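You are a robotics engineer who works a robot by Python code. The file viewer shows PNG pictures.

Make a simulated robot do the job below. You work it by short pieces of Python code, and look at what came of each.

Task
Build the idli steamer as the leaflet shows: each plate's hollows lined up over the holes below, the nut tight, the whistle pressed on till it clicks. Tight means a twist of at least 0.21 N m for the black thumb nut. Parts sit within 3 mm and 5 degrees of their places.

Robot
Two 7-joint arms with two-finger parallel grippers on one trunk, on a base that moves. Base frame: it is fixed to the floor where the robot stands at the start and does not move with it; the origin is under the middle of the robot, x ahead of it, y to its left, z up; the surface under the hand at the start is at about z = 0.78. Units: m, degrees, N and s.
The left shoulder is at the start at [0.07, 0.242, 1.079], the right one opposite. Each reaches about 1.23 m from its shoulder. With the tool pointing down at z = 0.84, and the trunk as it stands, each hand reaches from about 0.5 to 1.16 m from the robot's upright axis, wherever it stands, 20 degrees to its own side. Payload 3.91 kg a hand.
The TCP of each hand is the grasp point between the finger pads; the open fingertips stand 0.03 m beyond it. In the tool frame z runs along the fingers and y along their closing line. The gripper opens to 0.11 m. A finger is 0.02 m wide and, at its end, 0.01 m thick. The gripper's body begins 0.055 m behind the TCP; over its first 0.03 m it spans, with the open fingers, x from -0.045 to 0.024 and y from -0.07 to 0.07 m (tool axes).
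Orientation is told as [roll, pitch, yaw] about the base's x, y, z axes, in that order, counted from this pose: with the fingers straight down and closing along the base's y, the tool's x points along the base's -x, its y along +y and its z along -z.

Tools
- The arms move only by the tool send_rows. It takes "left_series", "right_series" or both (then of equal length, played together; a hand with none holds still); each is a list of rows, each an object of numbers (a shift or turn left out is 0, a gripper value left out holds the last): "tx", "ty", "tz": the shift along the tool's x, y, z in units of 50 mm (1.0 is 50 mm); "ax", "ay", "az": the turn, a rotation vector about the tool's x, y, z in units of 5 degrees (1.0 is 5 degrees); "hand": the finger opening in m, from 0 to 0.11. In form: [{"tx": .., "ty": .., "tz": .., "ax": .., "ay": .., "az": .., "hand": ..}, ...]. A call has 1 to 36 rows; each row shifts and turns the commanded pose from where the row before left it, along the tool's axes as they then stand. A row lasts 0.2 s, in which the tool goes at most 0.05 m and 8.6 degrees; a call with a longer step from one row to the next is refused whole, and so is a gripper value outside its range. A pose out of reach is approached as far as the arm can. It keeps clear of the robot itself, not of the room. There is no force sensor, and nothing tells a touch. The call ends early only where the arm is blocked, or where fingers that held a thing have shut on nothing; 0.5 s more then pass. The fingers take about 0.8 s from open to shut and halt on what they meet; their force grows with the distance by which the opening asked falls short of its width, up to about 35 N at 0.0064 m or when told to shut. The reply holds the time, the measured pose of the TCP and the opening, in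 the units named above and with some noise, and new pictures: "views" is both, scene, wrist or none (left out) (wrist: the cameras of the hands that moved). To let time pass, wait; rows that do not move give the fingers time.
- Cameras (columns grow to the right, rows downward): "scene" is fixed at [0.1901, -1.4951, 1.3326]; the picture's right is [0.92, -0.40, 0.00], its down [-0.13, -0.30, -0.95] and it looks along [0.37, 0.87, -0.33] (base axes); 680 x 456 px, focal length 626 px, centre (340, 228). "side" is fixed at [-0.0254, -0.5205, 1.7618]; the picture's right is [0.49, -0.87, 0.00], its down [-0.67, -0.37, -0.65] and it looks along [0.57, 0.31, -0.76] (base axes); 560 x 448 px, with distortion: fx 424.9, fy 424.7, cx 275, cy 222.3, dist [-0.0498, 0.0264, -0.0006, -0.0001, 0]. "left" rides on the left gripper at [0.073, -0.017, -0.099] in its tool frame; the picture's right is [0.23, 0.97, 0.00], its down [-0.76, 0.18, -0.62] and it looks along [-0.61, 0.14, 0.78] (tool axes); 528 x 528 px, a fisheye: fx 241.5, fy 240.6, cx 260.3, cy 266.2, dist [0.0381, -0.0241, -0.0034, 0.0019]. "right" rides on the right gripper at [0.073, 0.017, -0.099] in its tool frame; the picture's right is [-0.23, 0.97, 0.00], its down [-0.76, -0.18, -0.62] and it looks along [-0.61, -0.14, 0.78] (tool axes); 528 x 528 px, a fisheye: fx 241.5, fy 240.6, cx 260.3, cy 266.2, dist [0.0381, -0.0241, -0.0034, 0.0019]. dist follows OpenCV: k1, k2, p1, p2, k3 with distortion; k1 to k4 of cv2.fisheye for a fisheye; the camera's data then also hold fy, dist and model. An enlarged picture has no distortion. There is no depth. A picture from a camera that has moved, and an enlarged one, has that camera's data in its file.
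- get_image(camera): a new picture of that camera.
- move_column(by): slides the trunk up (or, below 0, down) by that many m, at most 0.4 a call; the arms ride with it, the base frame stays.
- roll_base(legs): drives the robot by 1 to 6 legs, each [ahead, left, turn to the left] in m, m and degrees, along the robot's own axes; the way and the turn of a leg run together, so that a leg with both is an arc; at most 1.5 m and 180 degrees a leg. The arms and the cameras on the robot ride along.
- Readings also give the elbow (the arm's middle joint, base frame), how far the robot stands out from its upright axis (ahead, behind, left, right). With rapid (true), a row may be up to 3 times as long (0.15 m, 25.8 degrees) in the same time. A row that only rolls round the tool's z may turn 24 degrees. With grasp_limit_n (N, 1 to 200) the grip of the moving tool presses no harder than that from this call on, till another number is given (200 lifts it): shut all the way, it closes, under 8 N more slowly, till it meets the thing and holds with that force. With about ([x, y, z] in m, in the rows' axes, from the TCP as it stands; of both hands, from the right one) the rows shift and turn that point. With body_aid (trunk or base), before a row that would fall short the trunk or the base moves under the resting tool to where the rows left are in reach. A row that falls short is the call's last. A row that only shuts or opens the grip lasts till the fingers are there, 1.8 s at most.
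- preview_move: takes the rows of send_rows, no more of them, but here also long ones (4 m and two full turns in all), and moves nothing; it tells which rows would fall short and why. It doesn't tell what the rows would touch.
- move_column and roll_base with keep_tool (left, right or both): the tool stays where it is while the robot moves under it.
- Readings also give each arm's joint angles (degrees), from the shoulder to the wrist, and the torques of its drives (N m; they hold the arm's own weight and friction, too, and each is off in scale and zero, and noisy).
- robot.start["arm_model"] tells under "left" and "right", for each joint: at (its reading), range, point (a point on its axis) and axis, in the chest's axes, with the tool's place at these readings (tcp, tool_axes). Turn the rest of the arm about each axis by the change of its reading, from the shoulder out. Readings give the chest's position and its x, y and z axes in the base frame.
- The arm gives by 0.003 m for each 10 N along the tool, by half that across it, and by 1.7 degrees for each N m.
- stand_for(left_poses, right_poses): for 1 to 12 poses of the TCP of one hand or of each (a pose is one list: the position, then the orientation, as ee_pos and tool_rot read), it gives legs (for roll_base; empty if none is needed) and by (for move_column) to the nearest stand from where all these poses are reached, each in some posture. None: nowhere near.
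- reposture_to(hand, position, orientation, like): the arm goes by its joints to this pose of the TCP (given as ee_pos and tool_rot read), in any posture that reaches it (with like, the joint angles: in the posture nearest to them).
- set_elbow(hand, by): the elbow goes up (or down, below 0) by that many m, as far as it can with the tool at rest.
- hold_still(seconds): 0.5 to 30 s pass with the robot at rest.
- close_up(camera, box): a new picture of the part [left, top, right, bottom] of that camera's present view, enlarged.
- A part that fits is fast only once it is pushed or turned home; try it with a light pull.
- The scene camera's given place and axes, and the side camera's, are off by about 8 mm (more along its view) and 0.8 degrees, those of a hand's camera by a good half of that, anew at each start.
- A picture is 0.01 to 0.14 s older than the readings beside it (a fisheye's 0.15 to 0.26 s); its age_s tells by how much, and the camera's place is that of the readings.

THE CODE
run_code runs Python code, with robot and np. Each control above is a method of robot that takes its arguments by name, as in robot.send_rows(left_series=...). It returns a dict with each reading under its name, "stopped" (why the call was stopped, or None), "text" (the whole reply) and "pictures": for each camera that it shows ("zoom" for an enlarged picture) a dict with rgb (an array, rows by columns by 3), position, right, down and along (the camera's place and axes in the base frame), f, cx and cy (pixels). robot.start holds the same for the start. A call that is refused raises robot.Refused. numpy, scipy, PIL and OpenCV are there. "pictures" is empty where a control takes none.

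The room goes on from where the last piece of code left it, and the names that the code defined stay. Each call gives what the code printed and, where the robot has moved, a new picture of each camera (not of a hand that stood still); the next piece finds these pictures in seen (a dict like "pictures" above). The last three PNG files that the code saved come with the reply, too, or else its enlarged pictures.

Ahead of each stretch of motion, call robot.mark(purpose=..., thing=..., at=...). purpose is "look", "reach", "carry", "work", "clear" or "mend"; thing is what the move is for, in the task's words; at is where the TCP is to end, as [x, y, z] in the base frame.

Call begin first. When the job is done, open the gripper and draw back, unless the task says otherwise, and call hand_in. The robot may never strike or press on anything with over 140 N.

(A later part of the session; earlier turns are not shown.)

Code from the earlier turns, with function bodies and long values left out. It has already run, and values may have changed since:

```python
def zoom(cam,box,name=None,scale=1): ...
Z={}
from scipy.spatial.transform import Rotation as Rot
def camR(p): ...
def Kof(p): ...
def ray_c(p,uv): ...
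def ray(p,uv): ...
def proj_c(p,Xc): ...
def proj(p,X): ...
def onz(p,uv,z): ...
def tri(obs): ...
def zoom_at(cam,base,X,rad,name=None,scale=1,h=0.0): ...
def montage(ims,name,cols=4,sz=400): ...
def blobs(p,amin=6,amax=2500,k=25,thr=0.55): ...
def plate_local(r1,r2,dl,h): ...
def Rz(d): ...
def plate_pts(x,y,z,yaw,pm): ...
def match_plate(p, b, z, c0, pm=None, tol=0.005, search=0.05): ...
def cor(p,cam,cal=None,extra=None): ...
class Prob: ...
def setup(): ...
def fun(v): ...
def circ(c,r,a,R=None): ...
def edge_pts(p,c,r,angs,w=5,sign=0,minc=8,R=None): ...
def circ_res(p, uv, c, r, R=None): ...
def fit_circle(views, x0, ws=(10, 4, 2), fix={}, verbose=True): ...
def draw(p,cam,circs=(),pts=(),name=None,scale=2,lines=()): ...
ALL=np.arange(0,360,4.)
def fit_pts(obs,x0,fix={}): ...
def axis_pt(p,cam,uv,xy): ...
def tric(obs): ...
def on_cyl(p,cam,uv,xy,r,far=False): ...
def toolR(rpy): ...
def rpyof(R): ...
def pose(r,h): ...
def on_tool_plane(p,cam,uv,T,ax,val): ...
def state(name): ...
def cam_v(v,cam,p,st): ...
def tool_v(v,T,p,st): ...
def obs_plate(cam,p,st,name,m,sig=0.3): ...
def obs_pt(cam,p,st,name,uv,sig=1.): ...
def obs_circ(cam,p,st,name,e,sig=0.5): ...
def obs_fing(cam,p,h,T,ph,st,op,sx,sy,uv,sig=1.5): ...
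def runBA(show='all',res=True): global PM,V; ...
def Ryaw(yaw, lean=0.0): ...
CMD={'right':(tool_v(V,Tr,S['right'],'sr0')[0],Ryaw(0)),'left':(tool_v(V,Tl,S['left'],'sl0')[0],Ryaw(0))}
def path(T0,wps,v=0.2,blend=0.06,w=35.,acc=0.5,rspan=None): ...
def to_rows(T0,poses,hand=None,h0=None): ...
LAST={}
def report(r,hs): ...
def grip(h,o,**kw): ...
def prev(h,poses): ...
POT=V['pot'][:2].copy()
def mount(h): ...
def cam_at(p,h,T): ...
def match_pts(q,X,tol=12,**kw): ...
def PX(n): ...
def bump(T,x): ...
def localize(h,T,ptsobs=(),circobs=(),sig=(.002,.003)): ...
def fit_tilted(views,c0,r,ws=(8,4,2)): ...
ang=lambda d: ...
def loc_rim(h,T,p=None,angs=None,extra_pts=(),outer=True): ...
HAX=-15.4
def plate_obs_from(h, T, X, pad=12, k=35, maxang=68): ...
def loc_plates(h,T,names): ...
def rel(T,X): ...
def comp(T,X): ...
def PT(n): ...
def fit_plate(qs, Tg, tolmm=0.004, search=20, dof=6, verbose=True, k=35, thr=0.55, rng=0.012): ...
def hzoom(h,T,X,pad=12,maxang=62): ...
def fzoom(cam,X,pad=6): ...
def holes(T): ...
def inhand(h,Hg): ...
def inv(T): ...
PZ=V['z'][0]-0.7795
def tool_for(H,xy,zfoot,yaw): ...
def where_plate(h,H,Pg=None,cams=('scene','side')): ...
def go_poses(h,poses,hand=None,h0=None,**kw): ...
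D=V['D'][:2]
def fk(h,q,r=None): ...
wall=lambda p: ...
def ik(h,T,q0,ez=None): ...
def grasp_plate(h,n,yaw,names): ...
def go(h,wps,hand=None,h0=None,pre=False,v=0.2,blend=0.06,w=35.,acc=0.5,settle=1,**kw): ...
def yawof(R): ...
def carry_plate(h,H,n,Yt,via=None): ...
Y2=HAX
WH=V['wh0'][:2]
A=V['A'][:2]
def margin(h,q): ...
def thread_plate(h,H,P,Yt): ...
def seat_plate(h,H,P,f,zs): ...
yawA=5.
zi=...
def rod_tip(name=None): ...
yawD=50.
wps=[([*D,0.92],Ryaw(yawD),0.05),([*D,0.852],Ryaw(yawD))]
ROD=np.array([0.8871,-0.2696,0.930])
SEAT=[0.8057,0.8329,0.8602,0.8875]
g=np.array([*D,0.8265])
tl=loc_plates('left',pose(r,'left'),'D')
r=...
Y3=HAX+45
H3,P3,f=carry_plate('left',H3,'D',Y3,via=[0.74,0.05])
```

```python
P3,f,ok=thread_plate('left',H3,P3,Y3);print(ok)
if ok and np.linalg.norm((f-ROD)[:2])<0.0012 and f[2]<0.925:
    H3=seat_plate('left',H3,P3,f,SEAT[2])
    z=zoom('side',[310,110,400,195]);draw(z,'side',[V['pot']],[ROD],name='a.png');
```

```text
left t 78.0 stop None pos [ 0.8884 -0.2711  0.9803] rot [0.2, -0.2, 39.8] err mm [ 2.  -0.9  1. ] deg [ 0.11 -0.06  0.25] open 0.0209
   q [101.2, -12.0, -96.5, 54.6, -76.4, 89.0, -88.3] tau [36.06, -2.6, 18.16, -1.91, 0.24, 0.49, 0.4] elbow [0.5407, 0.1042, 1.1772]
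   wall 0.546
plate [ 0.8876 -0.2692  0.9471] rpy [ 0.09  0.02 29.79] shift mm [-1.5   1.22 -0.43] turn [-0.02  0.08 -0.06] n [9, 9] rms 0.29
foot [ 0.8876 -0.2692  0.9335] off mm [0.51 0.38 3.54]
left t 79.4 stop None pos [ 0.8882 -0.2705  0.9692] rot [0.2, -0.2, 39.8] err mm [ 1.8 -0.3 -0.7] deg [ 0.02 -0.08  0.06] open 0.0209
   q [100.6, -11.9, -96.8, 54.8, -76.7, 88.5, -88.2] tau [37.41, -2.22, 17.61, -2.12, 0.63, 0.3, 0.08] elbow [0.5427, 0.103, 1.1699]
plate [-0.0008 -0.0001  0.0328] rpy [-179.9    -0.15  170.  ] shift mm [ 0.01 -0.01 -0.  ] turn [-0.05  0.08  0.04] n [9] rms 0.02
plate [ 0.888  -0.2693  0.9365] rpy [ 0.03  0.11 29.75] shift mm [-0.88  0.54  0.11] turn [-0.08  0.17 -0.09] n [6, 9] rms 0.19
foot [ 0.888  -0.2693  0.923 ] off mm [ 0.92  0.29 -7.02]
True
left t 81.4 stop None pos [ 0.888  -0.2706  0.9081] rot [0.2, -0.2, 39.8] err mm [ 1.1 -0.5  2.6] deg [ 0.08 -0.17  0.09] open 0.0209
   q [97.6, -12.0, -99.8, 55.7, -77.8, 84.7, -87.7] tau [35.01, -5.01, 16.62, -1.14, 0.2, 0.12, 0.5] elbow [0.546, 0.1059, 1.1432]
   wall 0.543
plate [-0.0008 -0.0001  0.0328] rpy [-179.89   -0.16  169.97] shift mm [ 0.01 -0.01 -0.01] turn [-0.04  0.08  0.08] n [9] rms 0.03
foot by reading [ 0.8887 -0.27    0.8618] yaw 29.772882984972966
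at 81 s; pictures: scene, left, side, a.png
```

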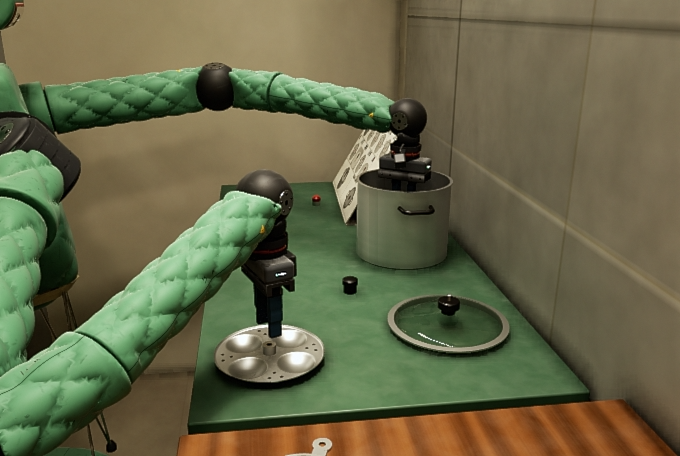

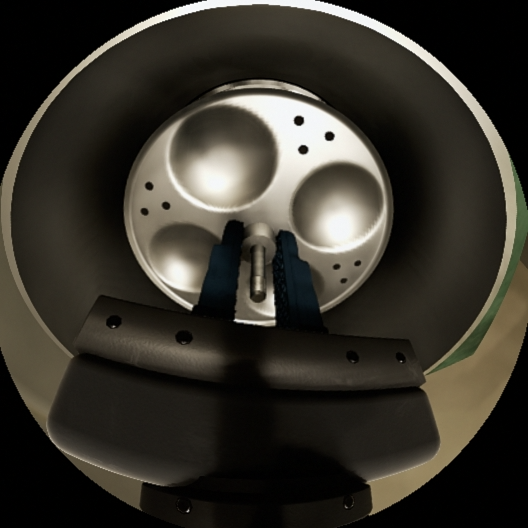

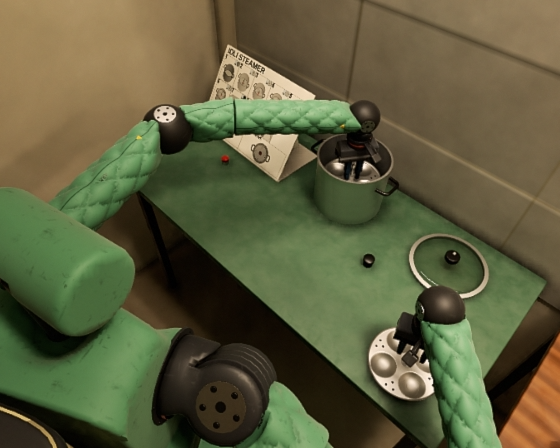

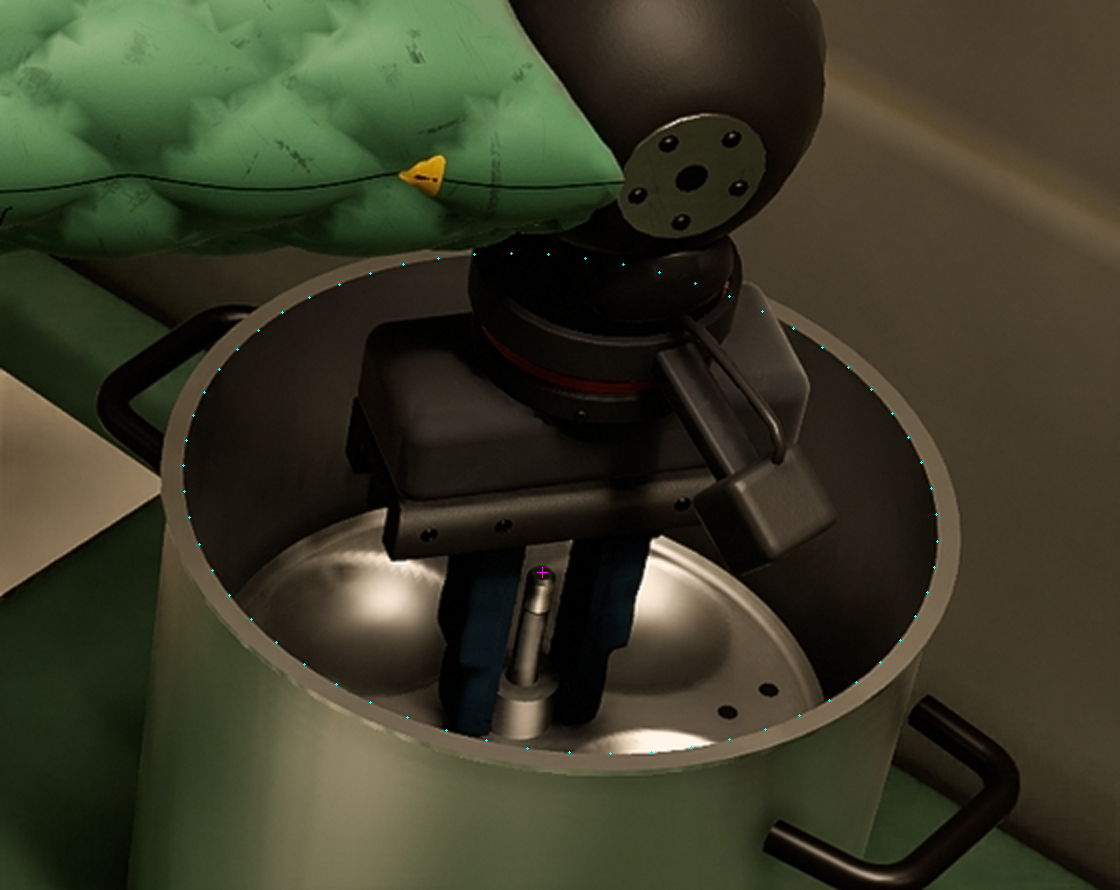

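```python
yawW=20.
robot.mark(purpose="clear",thing="third idli plate",at=[float(WH[0]),float(WH[1]),0.865])
r=grip('left',0.046);Hn=inhand('left',H3)
t=loc_rim('left',pose(r,'left'));Pa=comp(t,Hn);print(Pa[0],Rot.from_matrix(Pa[1]).as_euler('zyx',degrees=True))
t0=CMD['left']
wps=[(np.r_[t0[0][:2],1.045],t0[1],0.04),([0.82,-0.05,1.03],Ryaw(yawW+8),0.1),([*WH,0.95],Ryaw(yawW),0.06),([*WH,0.865],Ryaw(yawW))]
pr=go('left',wps,pre=True,v=0.2,acc=0.3)
if 'every row' in pr['text']:
    r=go('left',wps,v=0.2,acc=0.3,settle=0)
    x=rod_tip('a.png')
    Pg=(np.array([*ROD[:2],SEAT[2]+PZ]),Rz(Y3));fit_plate([fzoom('side',holes(Pg))],Pg,dof=3,search=5)
    CMD['right']=loc_plates('right',pose(r,'right'),'A')
    go('right',[([*A,0.8265],Ryaw(yawA),0.001),([*A,0.9],Ryaw(yawA),0.04),([*(A+0.3*(ROD[:2]-A)),1.046],Ryaw(yawA-2),0.08),([*POT,1.046],Ryaw(yawA-5),0.02),([*POT,0.93],Ryaw(yawA-5))],pre=True)
```

```text
left t 82.2 stop None pos [ 0.8879 -0.271   0.9062] rot [0.3, -0.2, 39.8] err mm [ 1.  -0.9  0.7] deg [ 0.16 -0.11  0.09] open 0.0461
   q [97.6, -11.9, -99.9, 55.8, -77.8, 84.6, -87.6] tau [36.96, -2.66, 18.65, -1.93, 0.21, 0.4, 0.39] elbow [0.5476, 0.1047, 1.1409]
plate [-0.0011  0.0001  0.0303] rpy [-179.69   -0.12  169.99] shift mm [-0.23  0.19 -2.5 ] turn [ 0.2  -0.04 -0.02] n [12] rms 0.04
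loc [ 0.887  -0.2704  0.9052] [ 0.34 -0.23 39.8 ] d mm [-0.92  0.58 -0.97] sd [0.27 0.36 0.06 2.38 2.11 3.  ] rms 1.41
loc [ 0.887  -0.2704  0.9052] [ 0.33 -0.2  39.8 ] d mm [-0.88  0.64 -0.97] sd [0.26 0.35 0.05 2.31 2.04 3.  ] rms 0.28
[ 0.8878 -0.2694  0.875 ] [29.7944 -0.0475  0.0603]
21 every row is in reach
left t 87.2 stop None pos [0.8439 0.1585 0.8667] rot [-0.1, -0.2, 19.9] err mm [ 3.1 -1.8  1.7] deg [-0.03 -0.22 -0.1 ] open 0.0461
   q [95.5, 27.7, -100.2, 83.5, -84.6, 82.5, -119.1] tau [36.35, -10.05, 21.24, 0.41, 0.17, 0.22, 0.5] elbow [0.4391, 0.4589, 1.1214]
   wall 0.23
[ 0.8874 -0.2696  0.918   0.004 ] [(28, 0.23)]
plate [ 0.8889 -0.2689  0.8738] rpy [ 0.   -0.   29.83] shift mm [1.82 0.7  0.  ] turn [ 0.   -0.    0.23] n [5] rms 0.1
matched 13 f 470.1
loc [ 0.4603 -0.6037  0.866 ] [-0.1  -0.1   4.89] d mm [0.25 0.42 0.4 ] sd [0.15 0.15 0.13 1.83 2.05 0.66] rms 0.26
24 every row is in reach
at 87 s; pictures: scene, left, side, a.png
```

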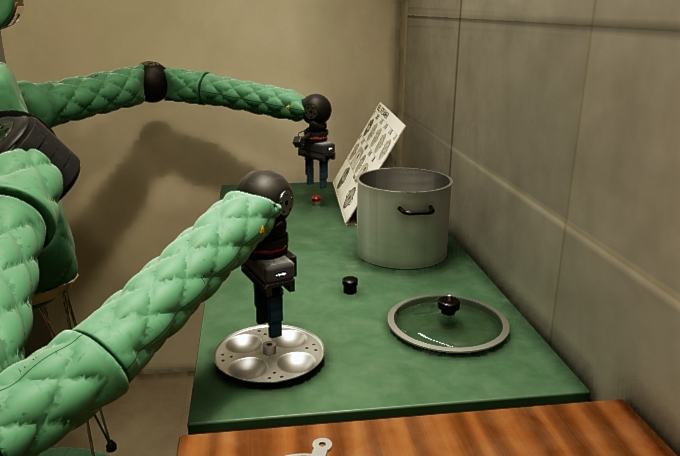

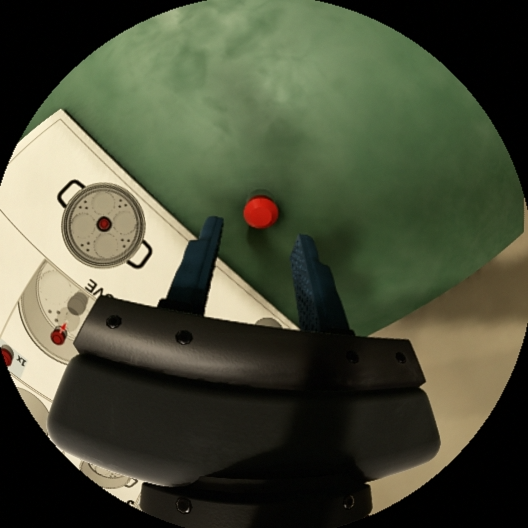

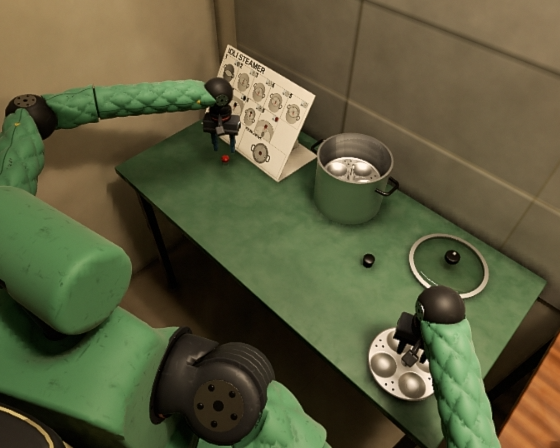

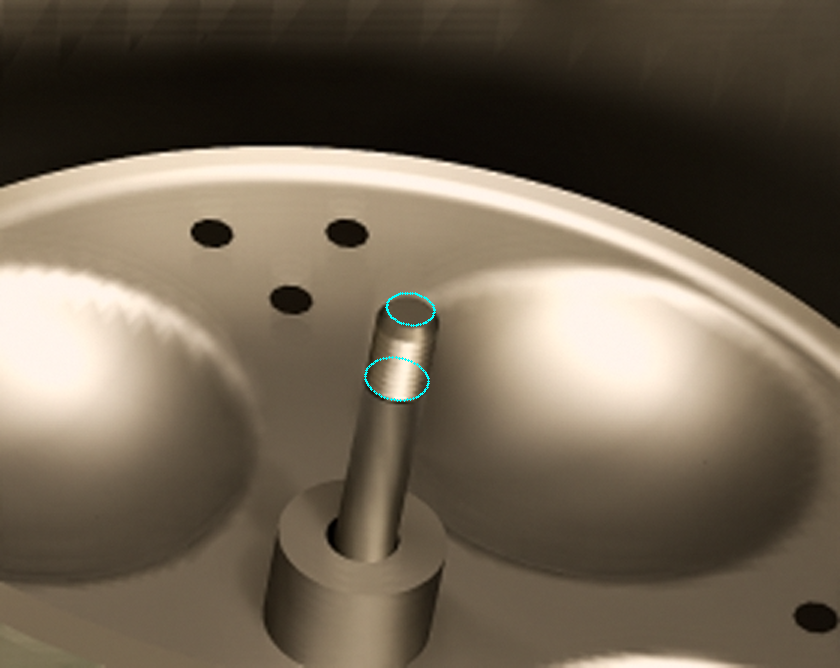

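```python
ROD=np.array([0.8873,-0.2696,0.930]);SEAT[3]=0.8894
robot.mark(purpose="reach",thing="fourth idli plate",at=[float(A[0]),float(A[1]),0.8265])
tr,g=grasp_plate('right','A',yawA,'A')
if np.abs(tr[0]-g).max()<0.0022:
    r=grip('right',0.0);H4=inhand('right',rel(tr,PT('A')))
```

```text
matched 13 f 470.1
loc [ 0.4603 -0.6037  0.866 ] [-0.1  -0.1   4.89] d mm [0.25 0.42 0.4 ] sd [0.15 0.15 0.13 1.83 2.06 0.66] rms 0.27
right t 88.8 stop None pos [ 0.4593 -0.6046  0.825 ] rot [-0.1, 0.0, 4.9] err mm [-0.6 -1.8 -1.5] deg [-0.1  -0.01 -0.1 ] open 0.0341
   q [-52.6, 55.6, 57.9, 141.1, 76.9, -105.3, 29.7] tau [-3.56, 18.72, 13.33, 6.76, -0.49, -0.02, 0.13] elbow [0.0322, -0.8456, 0.8916]
matched 12 f 385.8
loc [ 0.4597 -0.6029  0.8268] [-0.01  0.07  4.89] d mm [0.45 1.68 1.78] sd [0.1  0.08 0.12 1.61 2.6  0.71] rms 0.5
err mm [-0.131  -0.1392  0.2751]
right t 89.6 stop None pos [ 0.4596 -0.6048  0.8253] rot [-0.1, 0.0, 4.9] err mm [-0.3 -2.  -1.2] deg [-0.1  -0.01 -0.1 ] open 0.0206
   q [-52.5, 55.6, 58.0, 141.0, 77.0, -105.4, 29.7] tau [-3.36, 20.14, 12.93, 7.25, -0.59, -0.03, 0.22] elbow [0.0358, -0.8511, 0.8924]
plate [-0.0004  0.      0.0333] rpy [-179.97    0.02  164.63] shift mm [-0.21 -0.13 -0.39] turn [0.04 0.05 0.04] n [10] rms 0.03
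at 90 s; pictures: scene, right, side, 245_zoom.png, 247_zoom.png, 249_zoom.png
```

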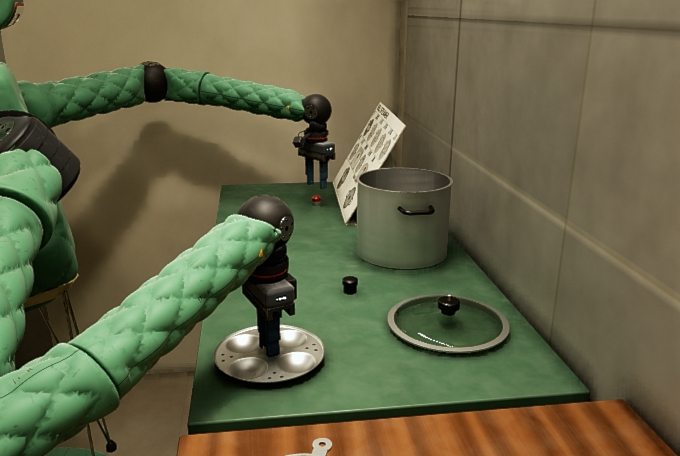

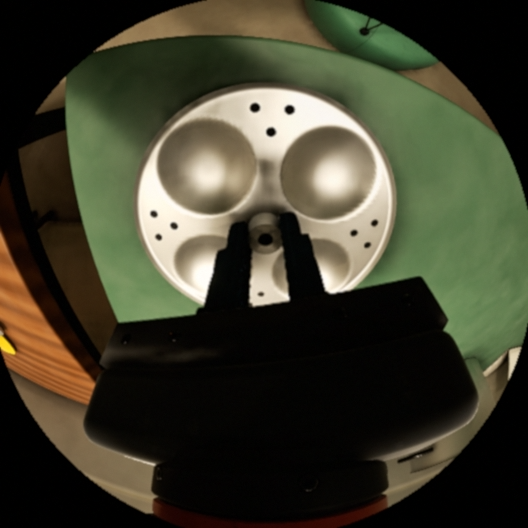

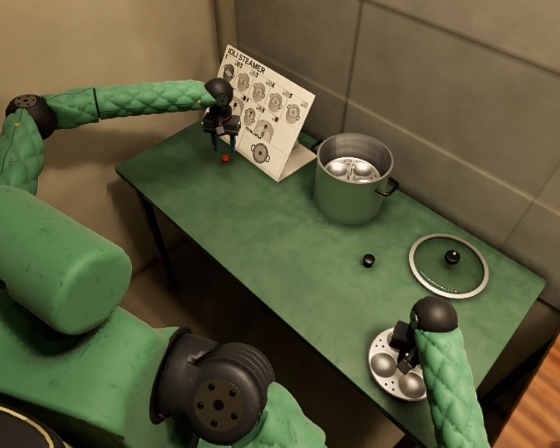

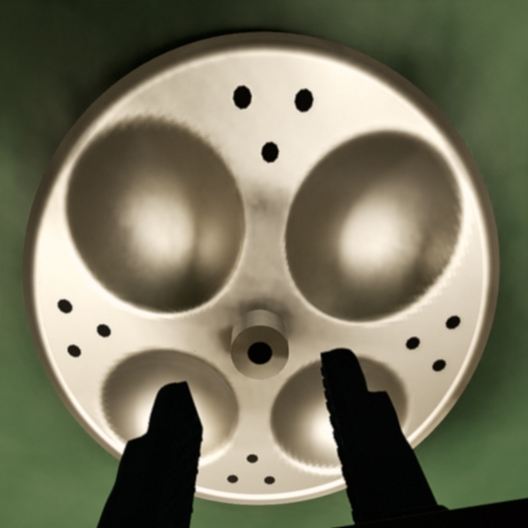

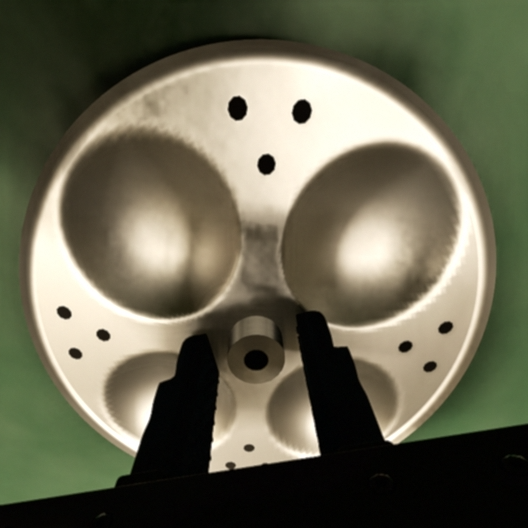

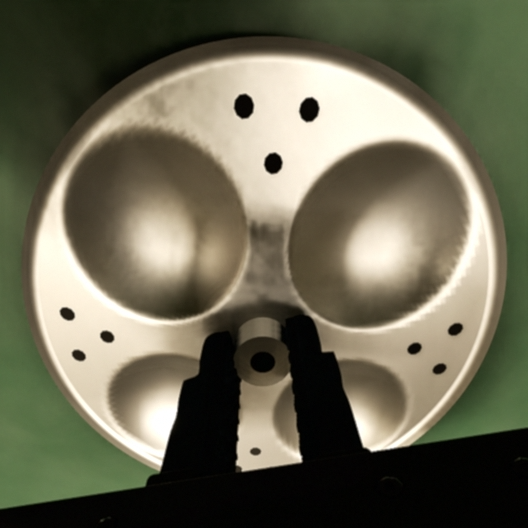

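```python
Y4=HAX+0.1
robot.mark(purpose="carry",thing="fourth idli plate",at=[float(x) for x in tool_for(H4,ROD[:2],SEAT[3],Y4)[0]])
H4,P4,f=carry_plate('right',H4,'A',Y4,via=[0.565,-0.535])
```

```text
25 every row is in reach
right t 95.5 stop None pos [ 0.8886 -0.2681  0.9859] rot [0.5, 0.0, 0.2] err mm [1.7 1.5 1. ] deg [ 0.47 -0.02  0.13] open 0.0205
   q [-55.7, 132.7, 52.1, 94.8, 111.8, -77.0, 51.2] tau [44.15, 11.37, 16.45, -4.25, -0.55, -0.09, 0.23] elbow [0.5416, -0.6341, 1.2776]
plate [-0.0004  0.0001  0.0333] rpy [-179.98   -0.    164.57] shift mm [-0.02  0.05  0.02] turn [-0.01  0.02  0.06] n [10] rms 0.05
plate [ 0.8865 -0.2672  0.9524] rpy [  0.49  -0.06 -15.2 ] shift mm [-2.48  0.54 -0.14] turn [ 0.01 -0.06  0.04] n [7, 10] rms 0.26
foot [ 0.8865 -0.2671  0.9389] off mm [-0.76  2.5   8.85]
at 95 s; pictures: scene, right, side, 253_zoom.png, 254_zoom.png, 255_zoom.png
```

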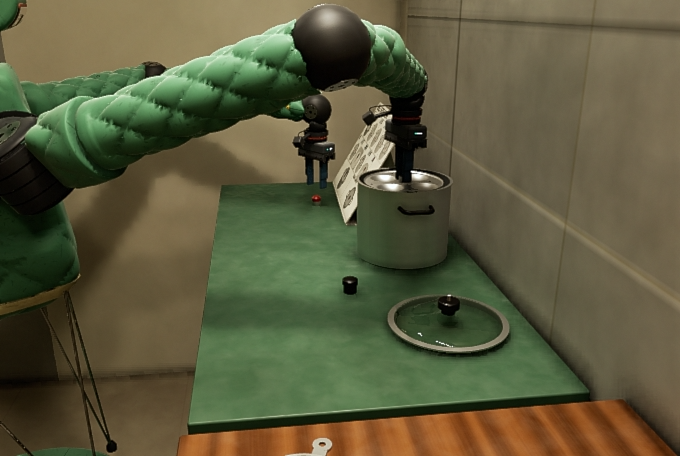

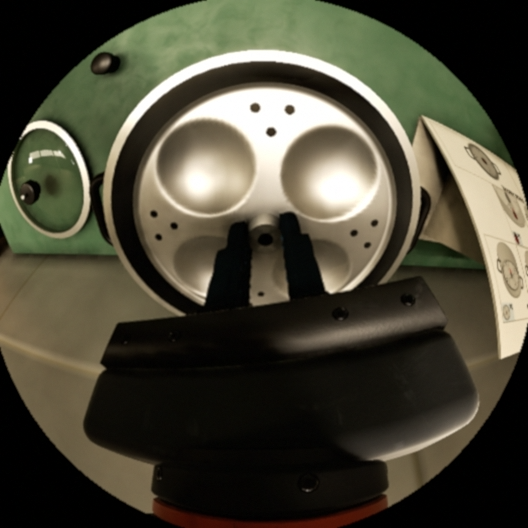

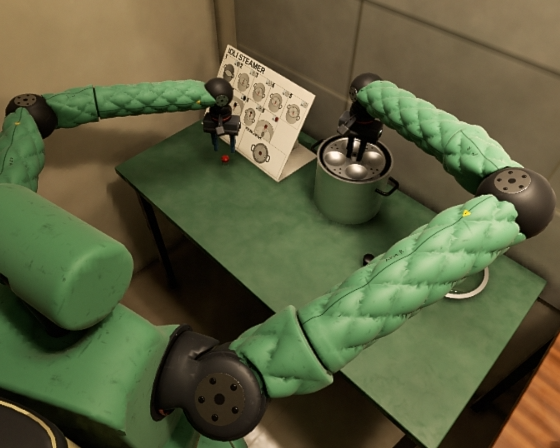

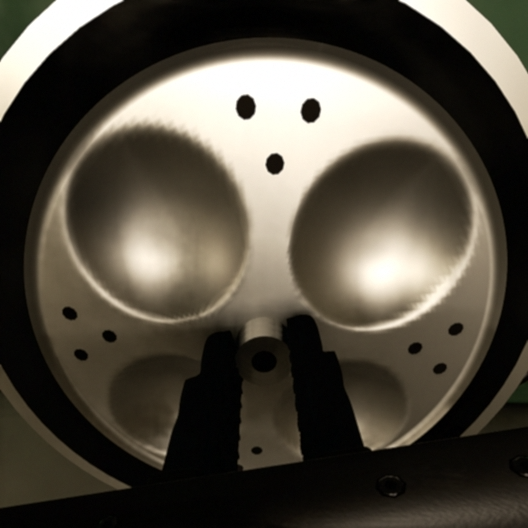

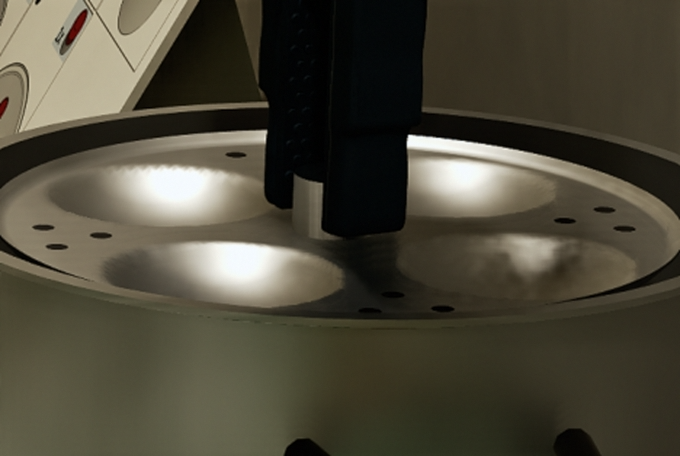

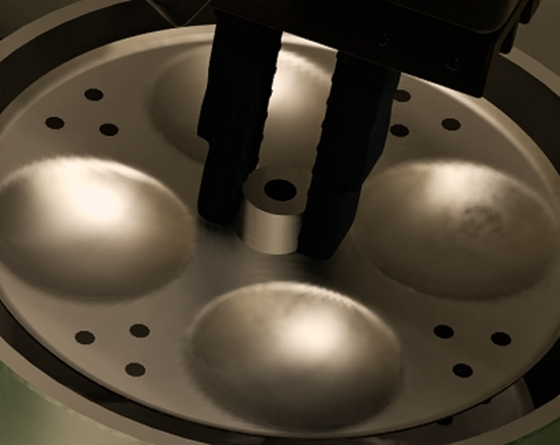

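```python
P4,f,ok=thread_plate('right',H4,P4,Y4);print(ok)
if ok and np.linalg.norm((f-ROD)[:2])<0.0012 and f[2]<0.925:
    H4=seat_plate('right',H4,P4,f,SEAT[3])
    z=zoom('side',[310,110,400,195]);draw(z,'side',[V['pot']],[ROD],name='a.png');
```

```text
right t 96.3 stop None pos [ 0.8888 -0.271   0.9791] rot [0.0, 0.3, 0.2] err mm [ 1.9 -1.3 -0.8] deg [-0.02  0.3   0.07] open 0.0205
   q [-55.9, 132.7, 51.7, 94.7, 111.6, -76.9, 51.1] tau [44.49, 12.22, 15.94, -5.15, -0.38, 0.11, 0.04] elbow [0.54, -0.6318, 1.2791]
plate [ 0.8871 -0.2694  0.9463] rpy [  0.02   0.25 -15.23] shift mm [-1.89  1.55  0.58] turn [ 0.04 -0.05  0.01] n [6, 11] rms 0.21
foot [ 0.8871 -0.2694  0.9328] off mm [-0.21  0.22  2.77]
right t 97.7 stop None pos [ 0.8885 -0.2711  0.9697] rot [0.0, 0.3, 0.2] err mm [ 1.4 -1.4  0. ] deg [-0.04  0.05 -0.01] open 0.0205
   q [-56.4, 132.7, 51.3, 94.9, 111.3, -76.1, 51.1] tau [44.91, 11.3, 17.01, -4.33, -0.6, -0.1, 0.19] elbow [0.5453, -0.6337, 1.2757]
plate [-0.0004  0.0001  0.0334] rpy [-179.98    0.01  164.54] shift mm [-0.   -0.    0.01] turn [-0.   -0.01  0.03] n [9] rms 0.05
plate [ 0.887  -0.2706  0.9359] rpy [  0.04   0.22 -15.24] shift mm [-1.71  0.48 -0.48] turn [ 0.06 -0.08 -0.01] n [2, 9] rms 0.14
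foot [ 0.887  -0.2705  0.9223] off mm [-0.33 -0.95 -7.69]
True
right t 99.3 stop None pos [ 0.8881 -0.2709  0.9361] rot [0.1, 0.2, 0.2] err mm [ 1.2 -0.8  0.8] deg [ 0.04 -0.02  0.  ] open 0.0205
   q [-56.4, 133.9, 47.2, 95.4, 111.7, -71.7, 51.0] tau [42.02, 11.18, 14.84, -2.96, -0.43, -0.01, 0.06] elbow [0.547, -0.6251, 1.2751]
plate [-0.0004  0.0001  0.0334] rpy [-179.98    0.1   164.43] shift mm [-0.01 -0.01  0.03] turn [-0.   -0.1   0.14] n [7] rms 0.03
foot by reading [ 0.8884 -0.2708  0.8892] yaw -15.371403104662235
at 99 s; pictures: scene, right, side, a.png
```

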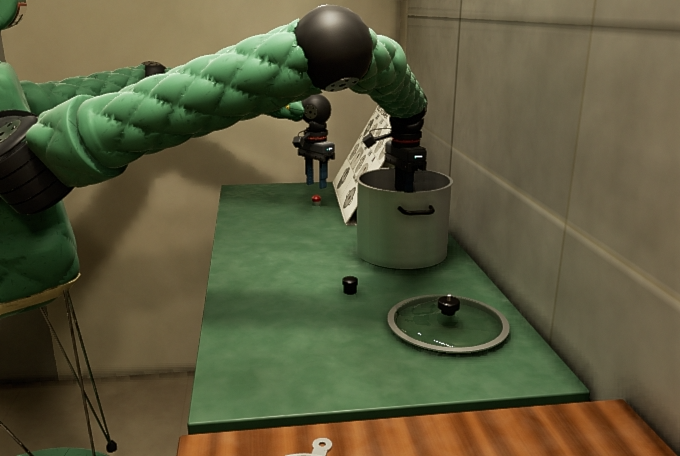

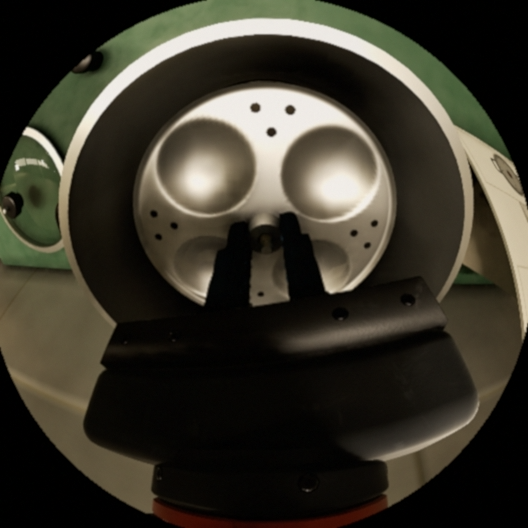

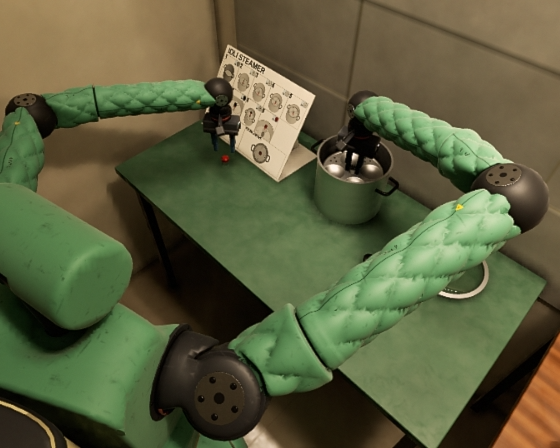

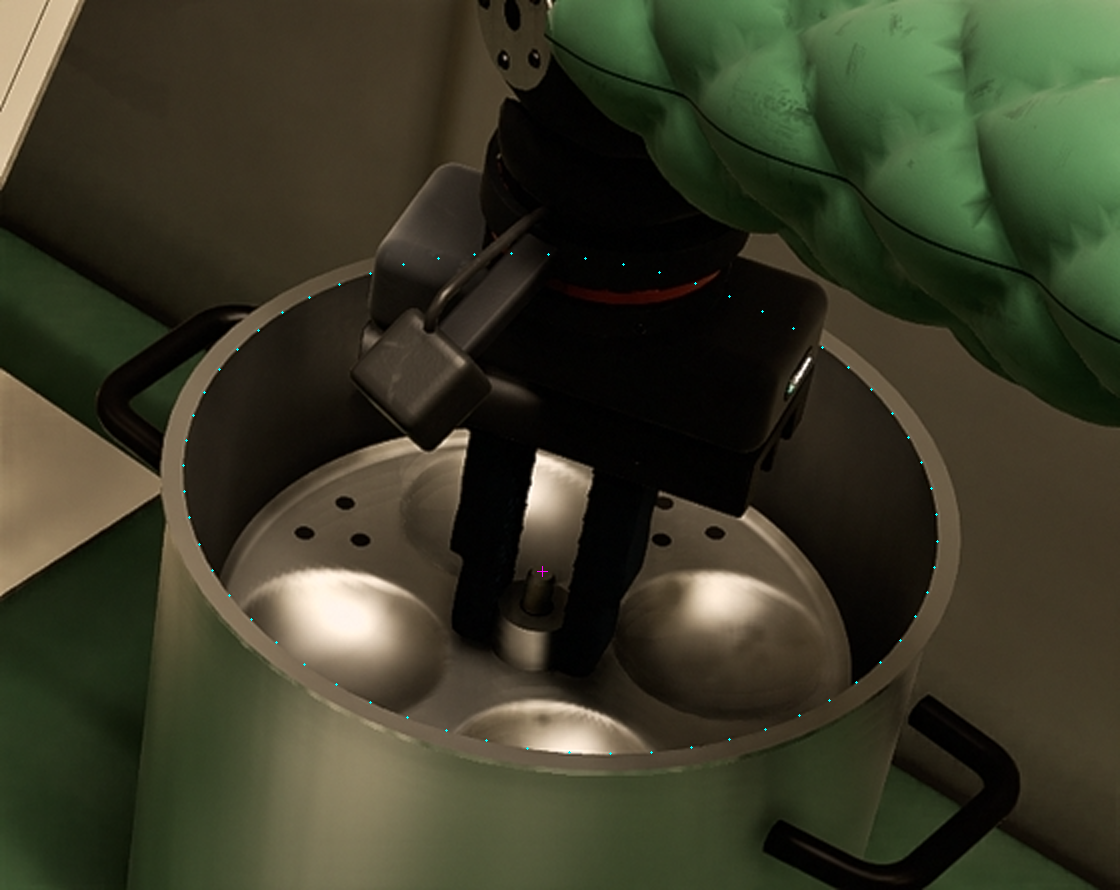

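```python
nutc=fit_pts([('scene',Z['sc_nut'],np.array([[302,232],[680,232],[490,309],[350,283],[630,285]])/1.5),('side',Z['si_nut'],[[372,200],[270,117],[297,262],[197,165]]),('right',Z['r_nut'],[[898-560,272],[810-560,362],[743-560,290],[830-560,200]])],[.68,-.41,.81,.016]);print(nutc);NUT=nutc[:2]
robot.mark(purpose="clear",thing="fourth idli plate",at=[float(POT[0]),float(POT[1]),1.03])
r=grip('right',0.052);Hn=inhand('right',H4)
Pg=(np.array([*ROD[:2],SEAT[3]+PZ]),Rz(Y4));fit_plate([fzoom('side',holes(Pg))],Pg,dof=3,search=5)
t=loc_rim('right',pose(r,'right'));Pa=comp(t,Hn);print(Pa[0],Rot.from_matrix(Pa[1]).as_euler('zyx',degrees=True))
CMD['right']=t0=t;yawN=95.
wps=[(np.r_[t0[0][:2],1.04],Ryaw(10),0.04),([*(NUT+0.15*(POT-NUT)),1.03],Ryaw(60),0.07),([*NUT,0.92],Ryaw(yawN),0.04),([*NUT,0.852],Ryaw(yawN))]
pr=go('right',wps,pre=True,v=0.2,acc=0.3,w=40)
prev('right',[w[:2] for w in wps]+[([*NUT,0.8175],Ryaw(yawN)),([*NUT,1.03],Ryaw(140)),([*POT,1.03],Ryaw(205)),([*POT,0.96],Ryaw(205)),([*POT,0.96],Ryaw(100)),([*POT,0.96],Ryaw(0)),([*POT,0.96],Ryaw(-110))])
if 'every row' in pr['text']:
    robot.mark(purpose="reach",thing="black thumb nut",at=[float(NUT[0]),float(NUT[1]),0.8175])
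    r=go('right',wps,v=0.2,acc=0.3,w=40)
    zn=zoom('right',[225,170,305,250],'a.png',1.5)
```

```text
[ 0.6879 -0.4182  0.8077  0.0159]
right t 100.0 stop None pos [ 0.8882 -0.2708  0.9357] rot [-0.3, 0.3, 0.3] err mm [ 1.3 -0.7  0.4] deg [-0.36  0.08  0.11] open 0.0522
   q [-56.4, 134.1, 47.1, 95.3, 111.8, -72.0, 51.0] tau [44.87, 10.8, 15.56, -4.75, -0.47, -0.06, 0.15] elbow [0.5479, -0.6239, 1.2774]
plate [0.     0.0004 0.0321] rpy [179.68   0.46 164.39] shift mm [ 0.43  0.31 -1.26] turn [-0.34 -0.35  0.04] n [7] rms 0.03
plate [ 0.8869 -0.27    0.903 ] rpy [ -0.    -0.   -15.43] shift mm [-0.43 -0.4   0.  ] turn [-0.   -0.   -0.13] n [4] rms 0.15
loc [ 0.8871 -0.2702  0.9351] [-0.38  0.22  0.3 ] d mm [-1.07  0.62 -0.56] sd [0.06 0.1  0.08 1.49 2.23 3.  ] rms 0.86
loc [ 0.8871 -0.2702  0.9352] [-0.35  0.26  0.3 ] d mm [-1.06  0.6  -0.54] sd [0.06 0.1  0.07 1.45 2.12 3.  ] rms 0.28
[ 0.887 -0.27   0.903] [-15.314   -0.1946  -0.0236]
20 every row is in reach
every row is in reach
right t 104.1 stop None pos [ 0.6891 -0.4176  0.8527] rot [-0.3, 0.0, 95.0] err mm [1.2 0.6 0.7] deg [ 0.03 -0.3   0.  ] open 0.0522
   q [-48.7, 105.6, 39.7, 123.8, 92.4, -75.6, -36.5] tau [24.23, 19.83, 15.58, 0.36, -0.62, 0.03, 0.04] elbow [0.3925, -0.8103, 1.1667]
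at 104 s; pictures: scene, right, side, a.png
```

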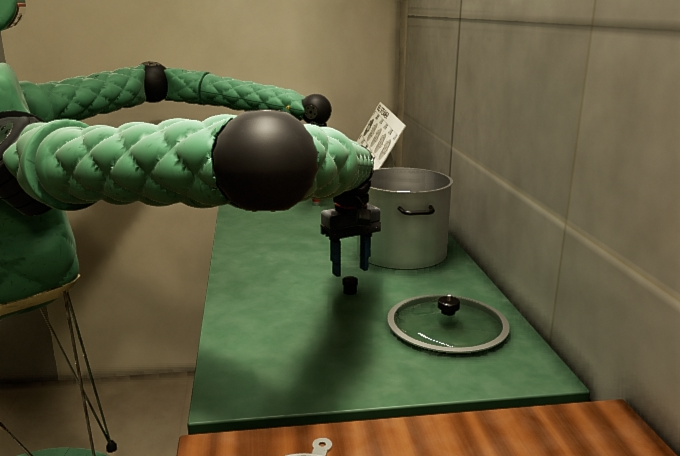

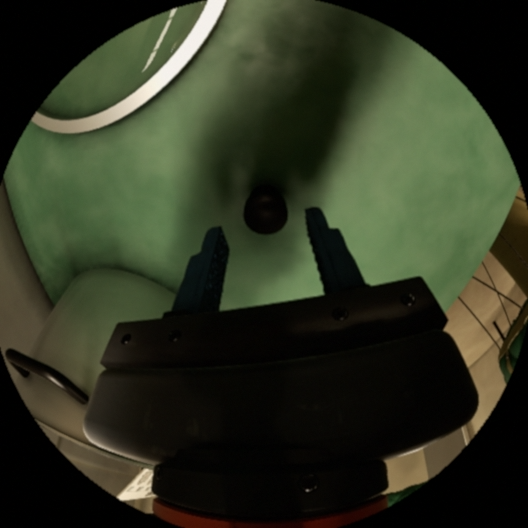

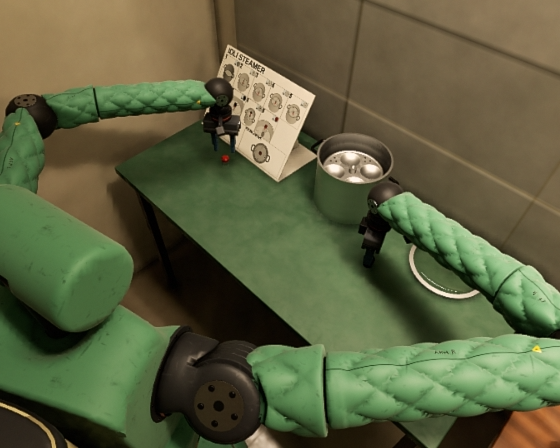

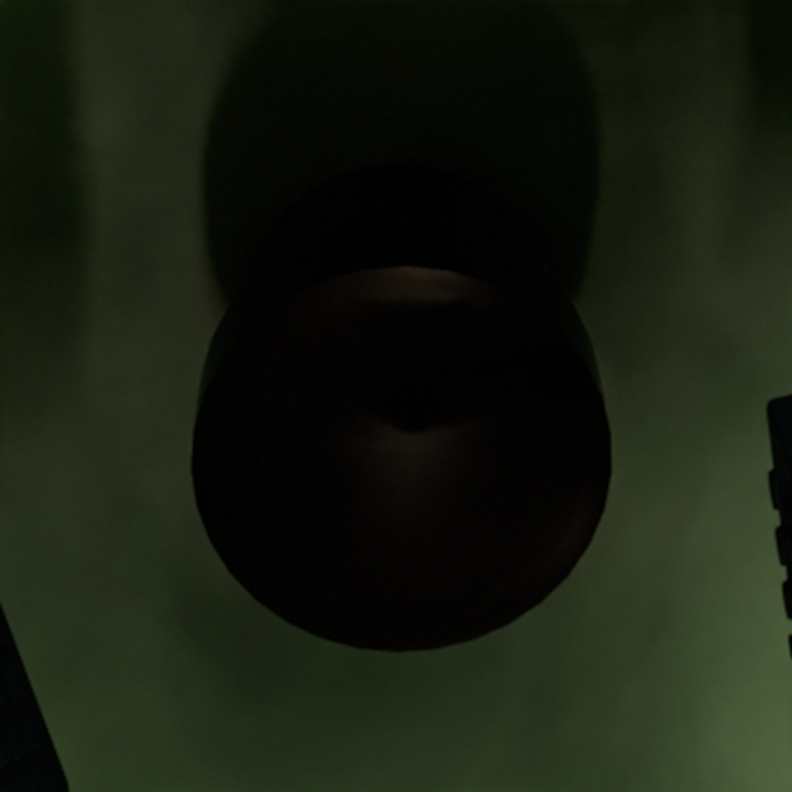

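```python
def gam(p,g=0.5):
    q=dict(p);q['rgb']=(255*(p['rgb']/255.)**g).astype(np.uint8);return q
def loc_circle(h,T,c,half=95,name=None,extra=(),sign=1,minc=4):
    cd=T[1][:,0];a0=np.degrees(np.arctan2(cd[1],cd[0]))+180
    z=gam(hzoom(h,T,circ(np.array(c[:3]),c[3],ALL),pad=14));t=T
    for w in(22,8,3):
        e=edge_pts(cam_at(z,h,t),np.array(c[:3]),c[3],a0+np.arange(-half,half+1,4.),w,sign,minc=minc)
        t=localize(h,T,[],[(z,c,e)]+list(extra),sig=(.002,.0015))
    if name: draw(cam_at(z,h,t),None,[c],name=name,scale=1.5)
    return t
T=pose(r,'right');tr=loc_circle('right',T,nutc)
x=rod_tip('b.png')
CMD['right']=tr;g=np.array([*NUT,0.8175])
r=go('right',[(g,Ryaw(yawN))],hand=0.044,v=0.05,acc=0.15)
tr=loc_circle('right',pose(r,'right'),nutc,half=80,name='a.png');print('nut in tool',tr[1].T@(nutc[:3]-tr[0])*1e3)
```

```text
loc [ 0.6884 -0.417   0.8558] [-0.3 -0.  95. ] d mm [-0.69  0.61  3.08] sd [0.08 0.22 0.31 1.5  1.48 1.5 ] rms 0.34
loc [ 0.6884 -0.4169  0.8557] [-0.3 -0.  95. ] d mm [-0.69  0.65  3.03] sd [0.08 0.19 0.26 1.49 1.48 1.5 ] rms 0.36
loc [ 0.6884 -0.4169  0.8557] [-0.29 -0.   95.  ] d mm [-0.68  0.68  2.99] sd [0.08 0.19 0.26 1.49 1.48 1.5 ] rms 0.36
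[ 0.8869 -0.269   0.918   0.004 ] [(31, 1.13)]
right t 105.8 stop None pos [ 0.6871 -0.4185  0.8141] rot [0.3, -0.4, 95.0] err mm [-0.8 -0.3 -3.4] deg [0.37 0.33 0.  ] open 0.0445
   q [-48.7, 107.4, 34.3, 123.2, 91.2, -70.3, -36.3] tau [25.23, 21.45, 15.29, 1.82, -0.6, 0.19, -0.03] elbow [0.4039, -0.8038, 1.175]
loc [ 0.6866 -0.4192  0.8141] [ 0.3 -0.4 95. ] d mm [-0.5  -0.66 -0.04] sd [0.03 0.24 0.26 1.49 1.48 1.5 ] rms 0.26
loc [ 0.6866 -0.4191  0.814 ] [ 0.3 -0.4 95. ] d mm [-0.5  -0.65 -0.06] sd [0.03 0.25 0.28 1.49 1.48 1.5 ] rms 0.26
loc [ 0.6866 -0.4192  0.8141] [ 0.3 -0.4 95. ] d mm [-0.5  -0.66 -0.03] sd [0.03 0.25 0.28 1.49 1.48 1.5 ] rms 0.27
nut in tool [-0.8064 -1.4089  6.3433]
at 106 s; pictures: scene, right, side, b.png, a.png
```

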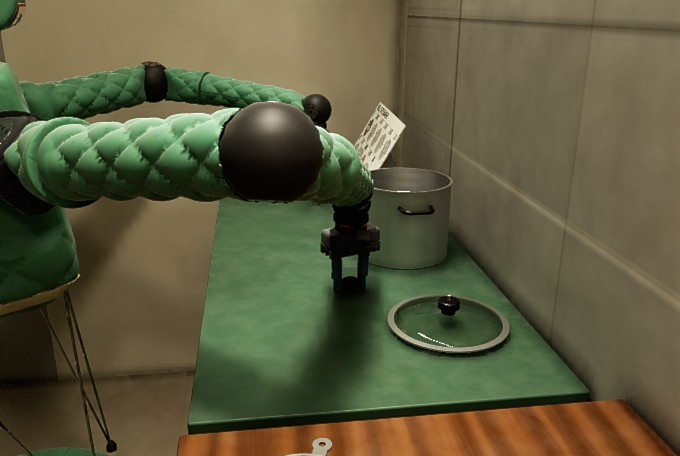

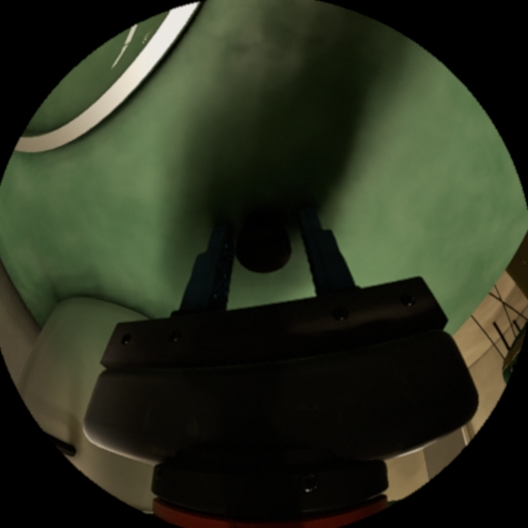

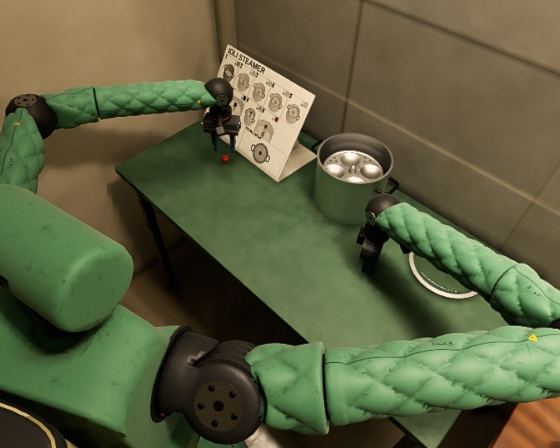

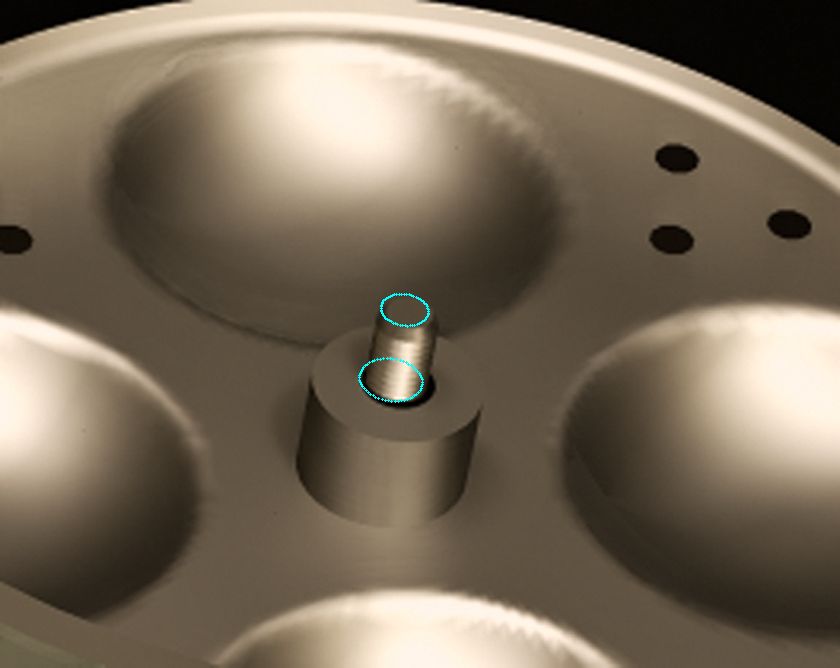

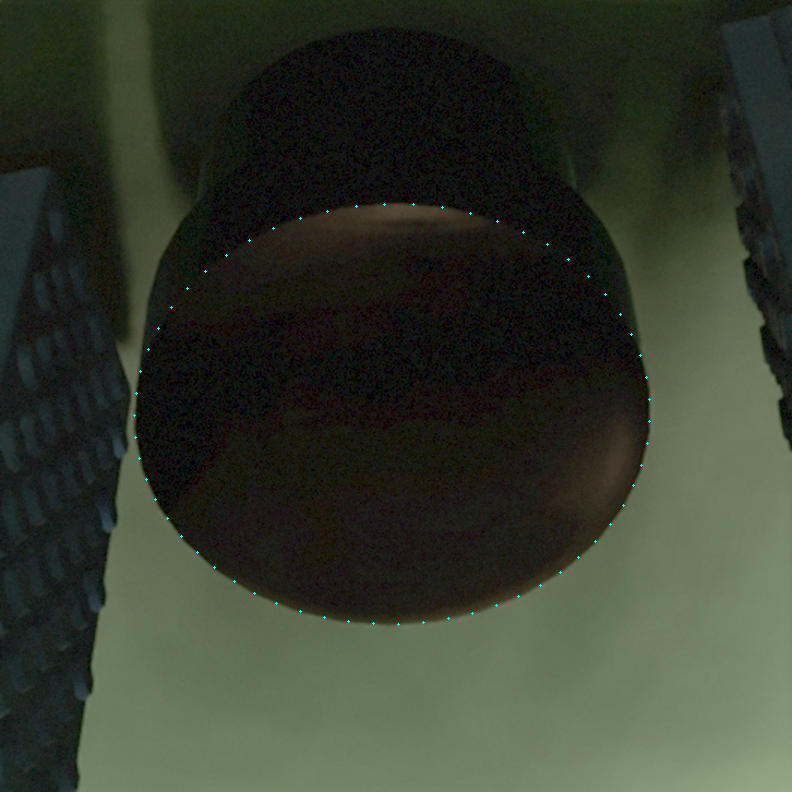

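```python
def fing_lines(t,op):
    return [(t[0]+t[1]@[sx*.0097,sy*(op/2+.0008),.03],t[0]+t[1]@[sx*.0097,sy*(op/2+.0008),-.02]) for sx in(1,-1) for sy in(1,-1)]
z=gam(zoom('side',[350,238,390,274]));draw(z,'side',[nutc],lines=fing_lines(tr,.0445),name='a.png',scale=2)
z=gam(zoom('scene',[318,258,384,302]));draw(z,'scene',[nutc],lines=fing_lines(tr,.0445),name='b.png',scale=1.5);
```

```text
at 106 s; pictures: a.png, b.png
```

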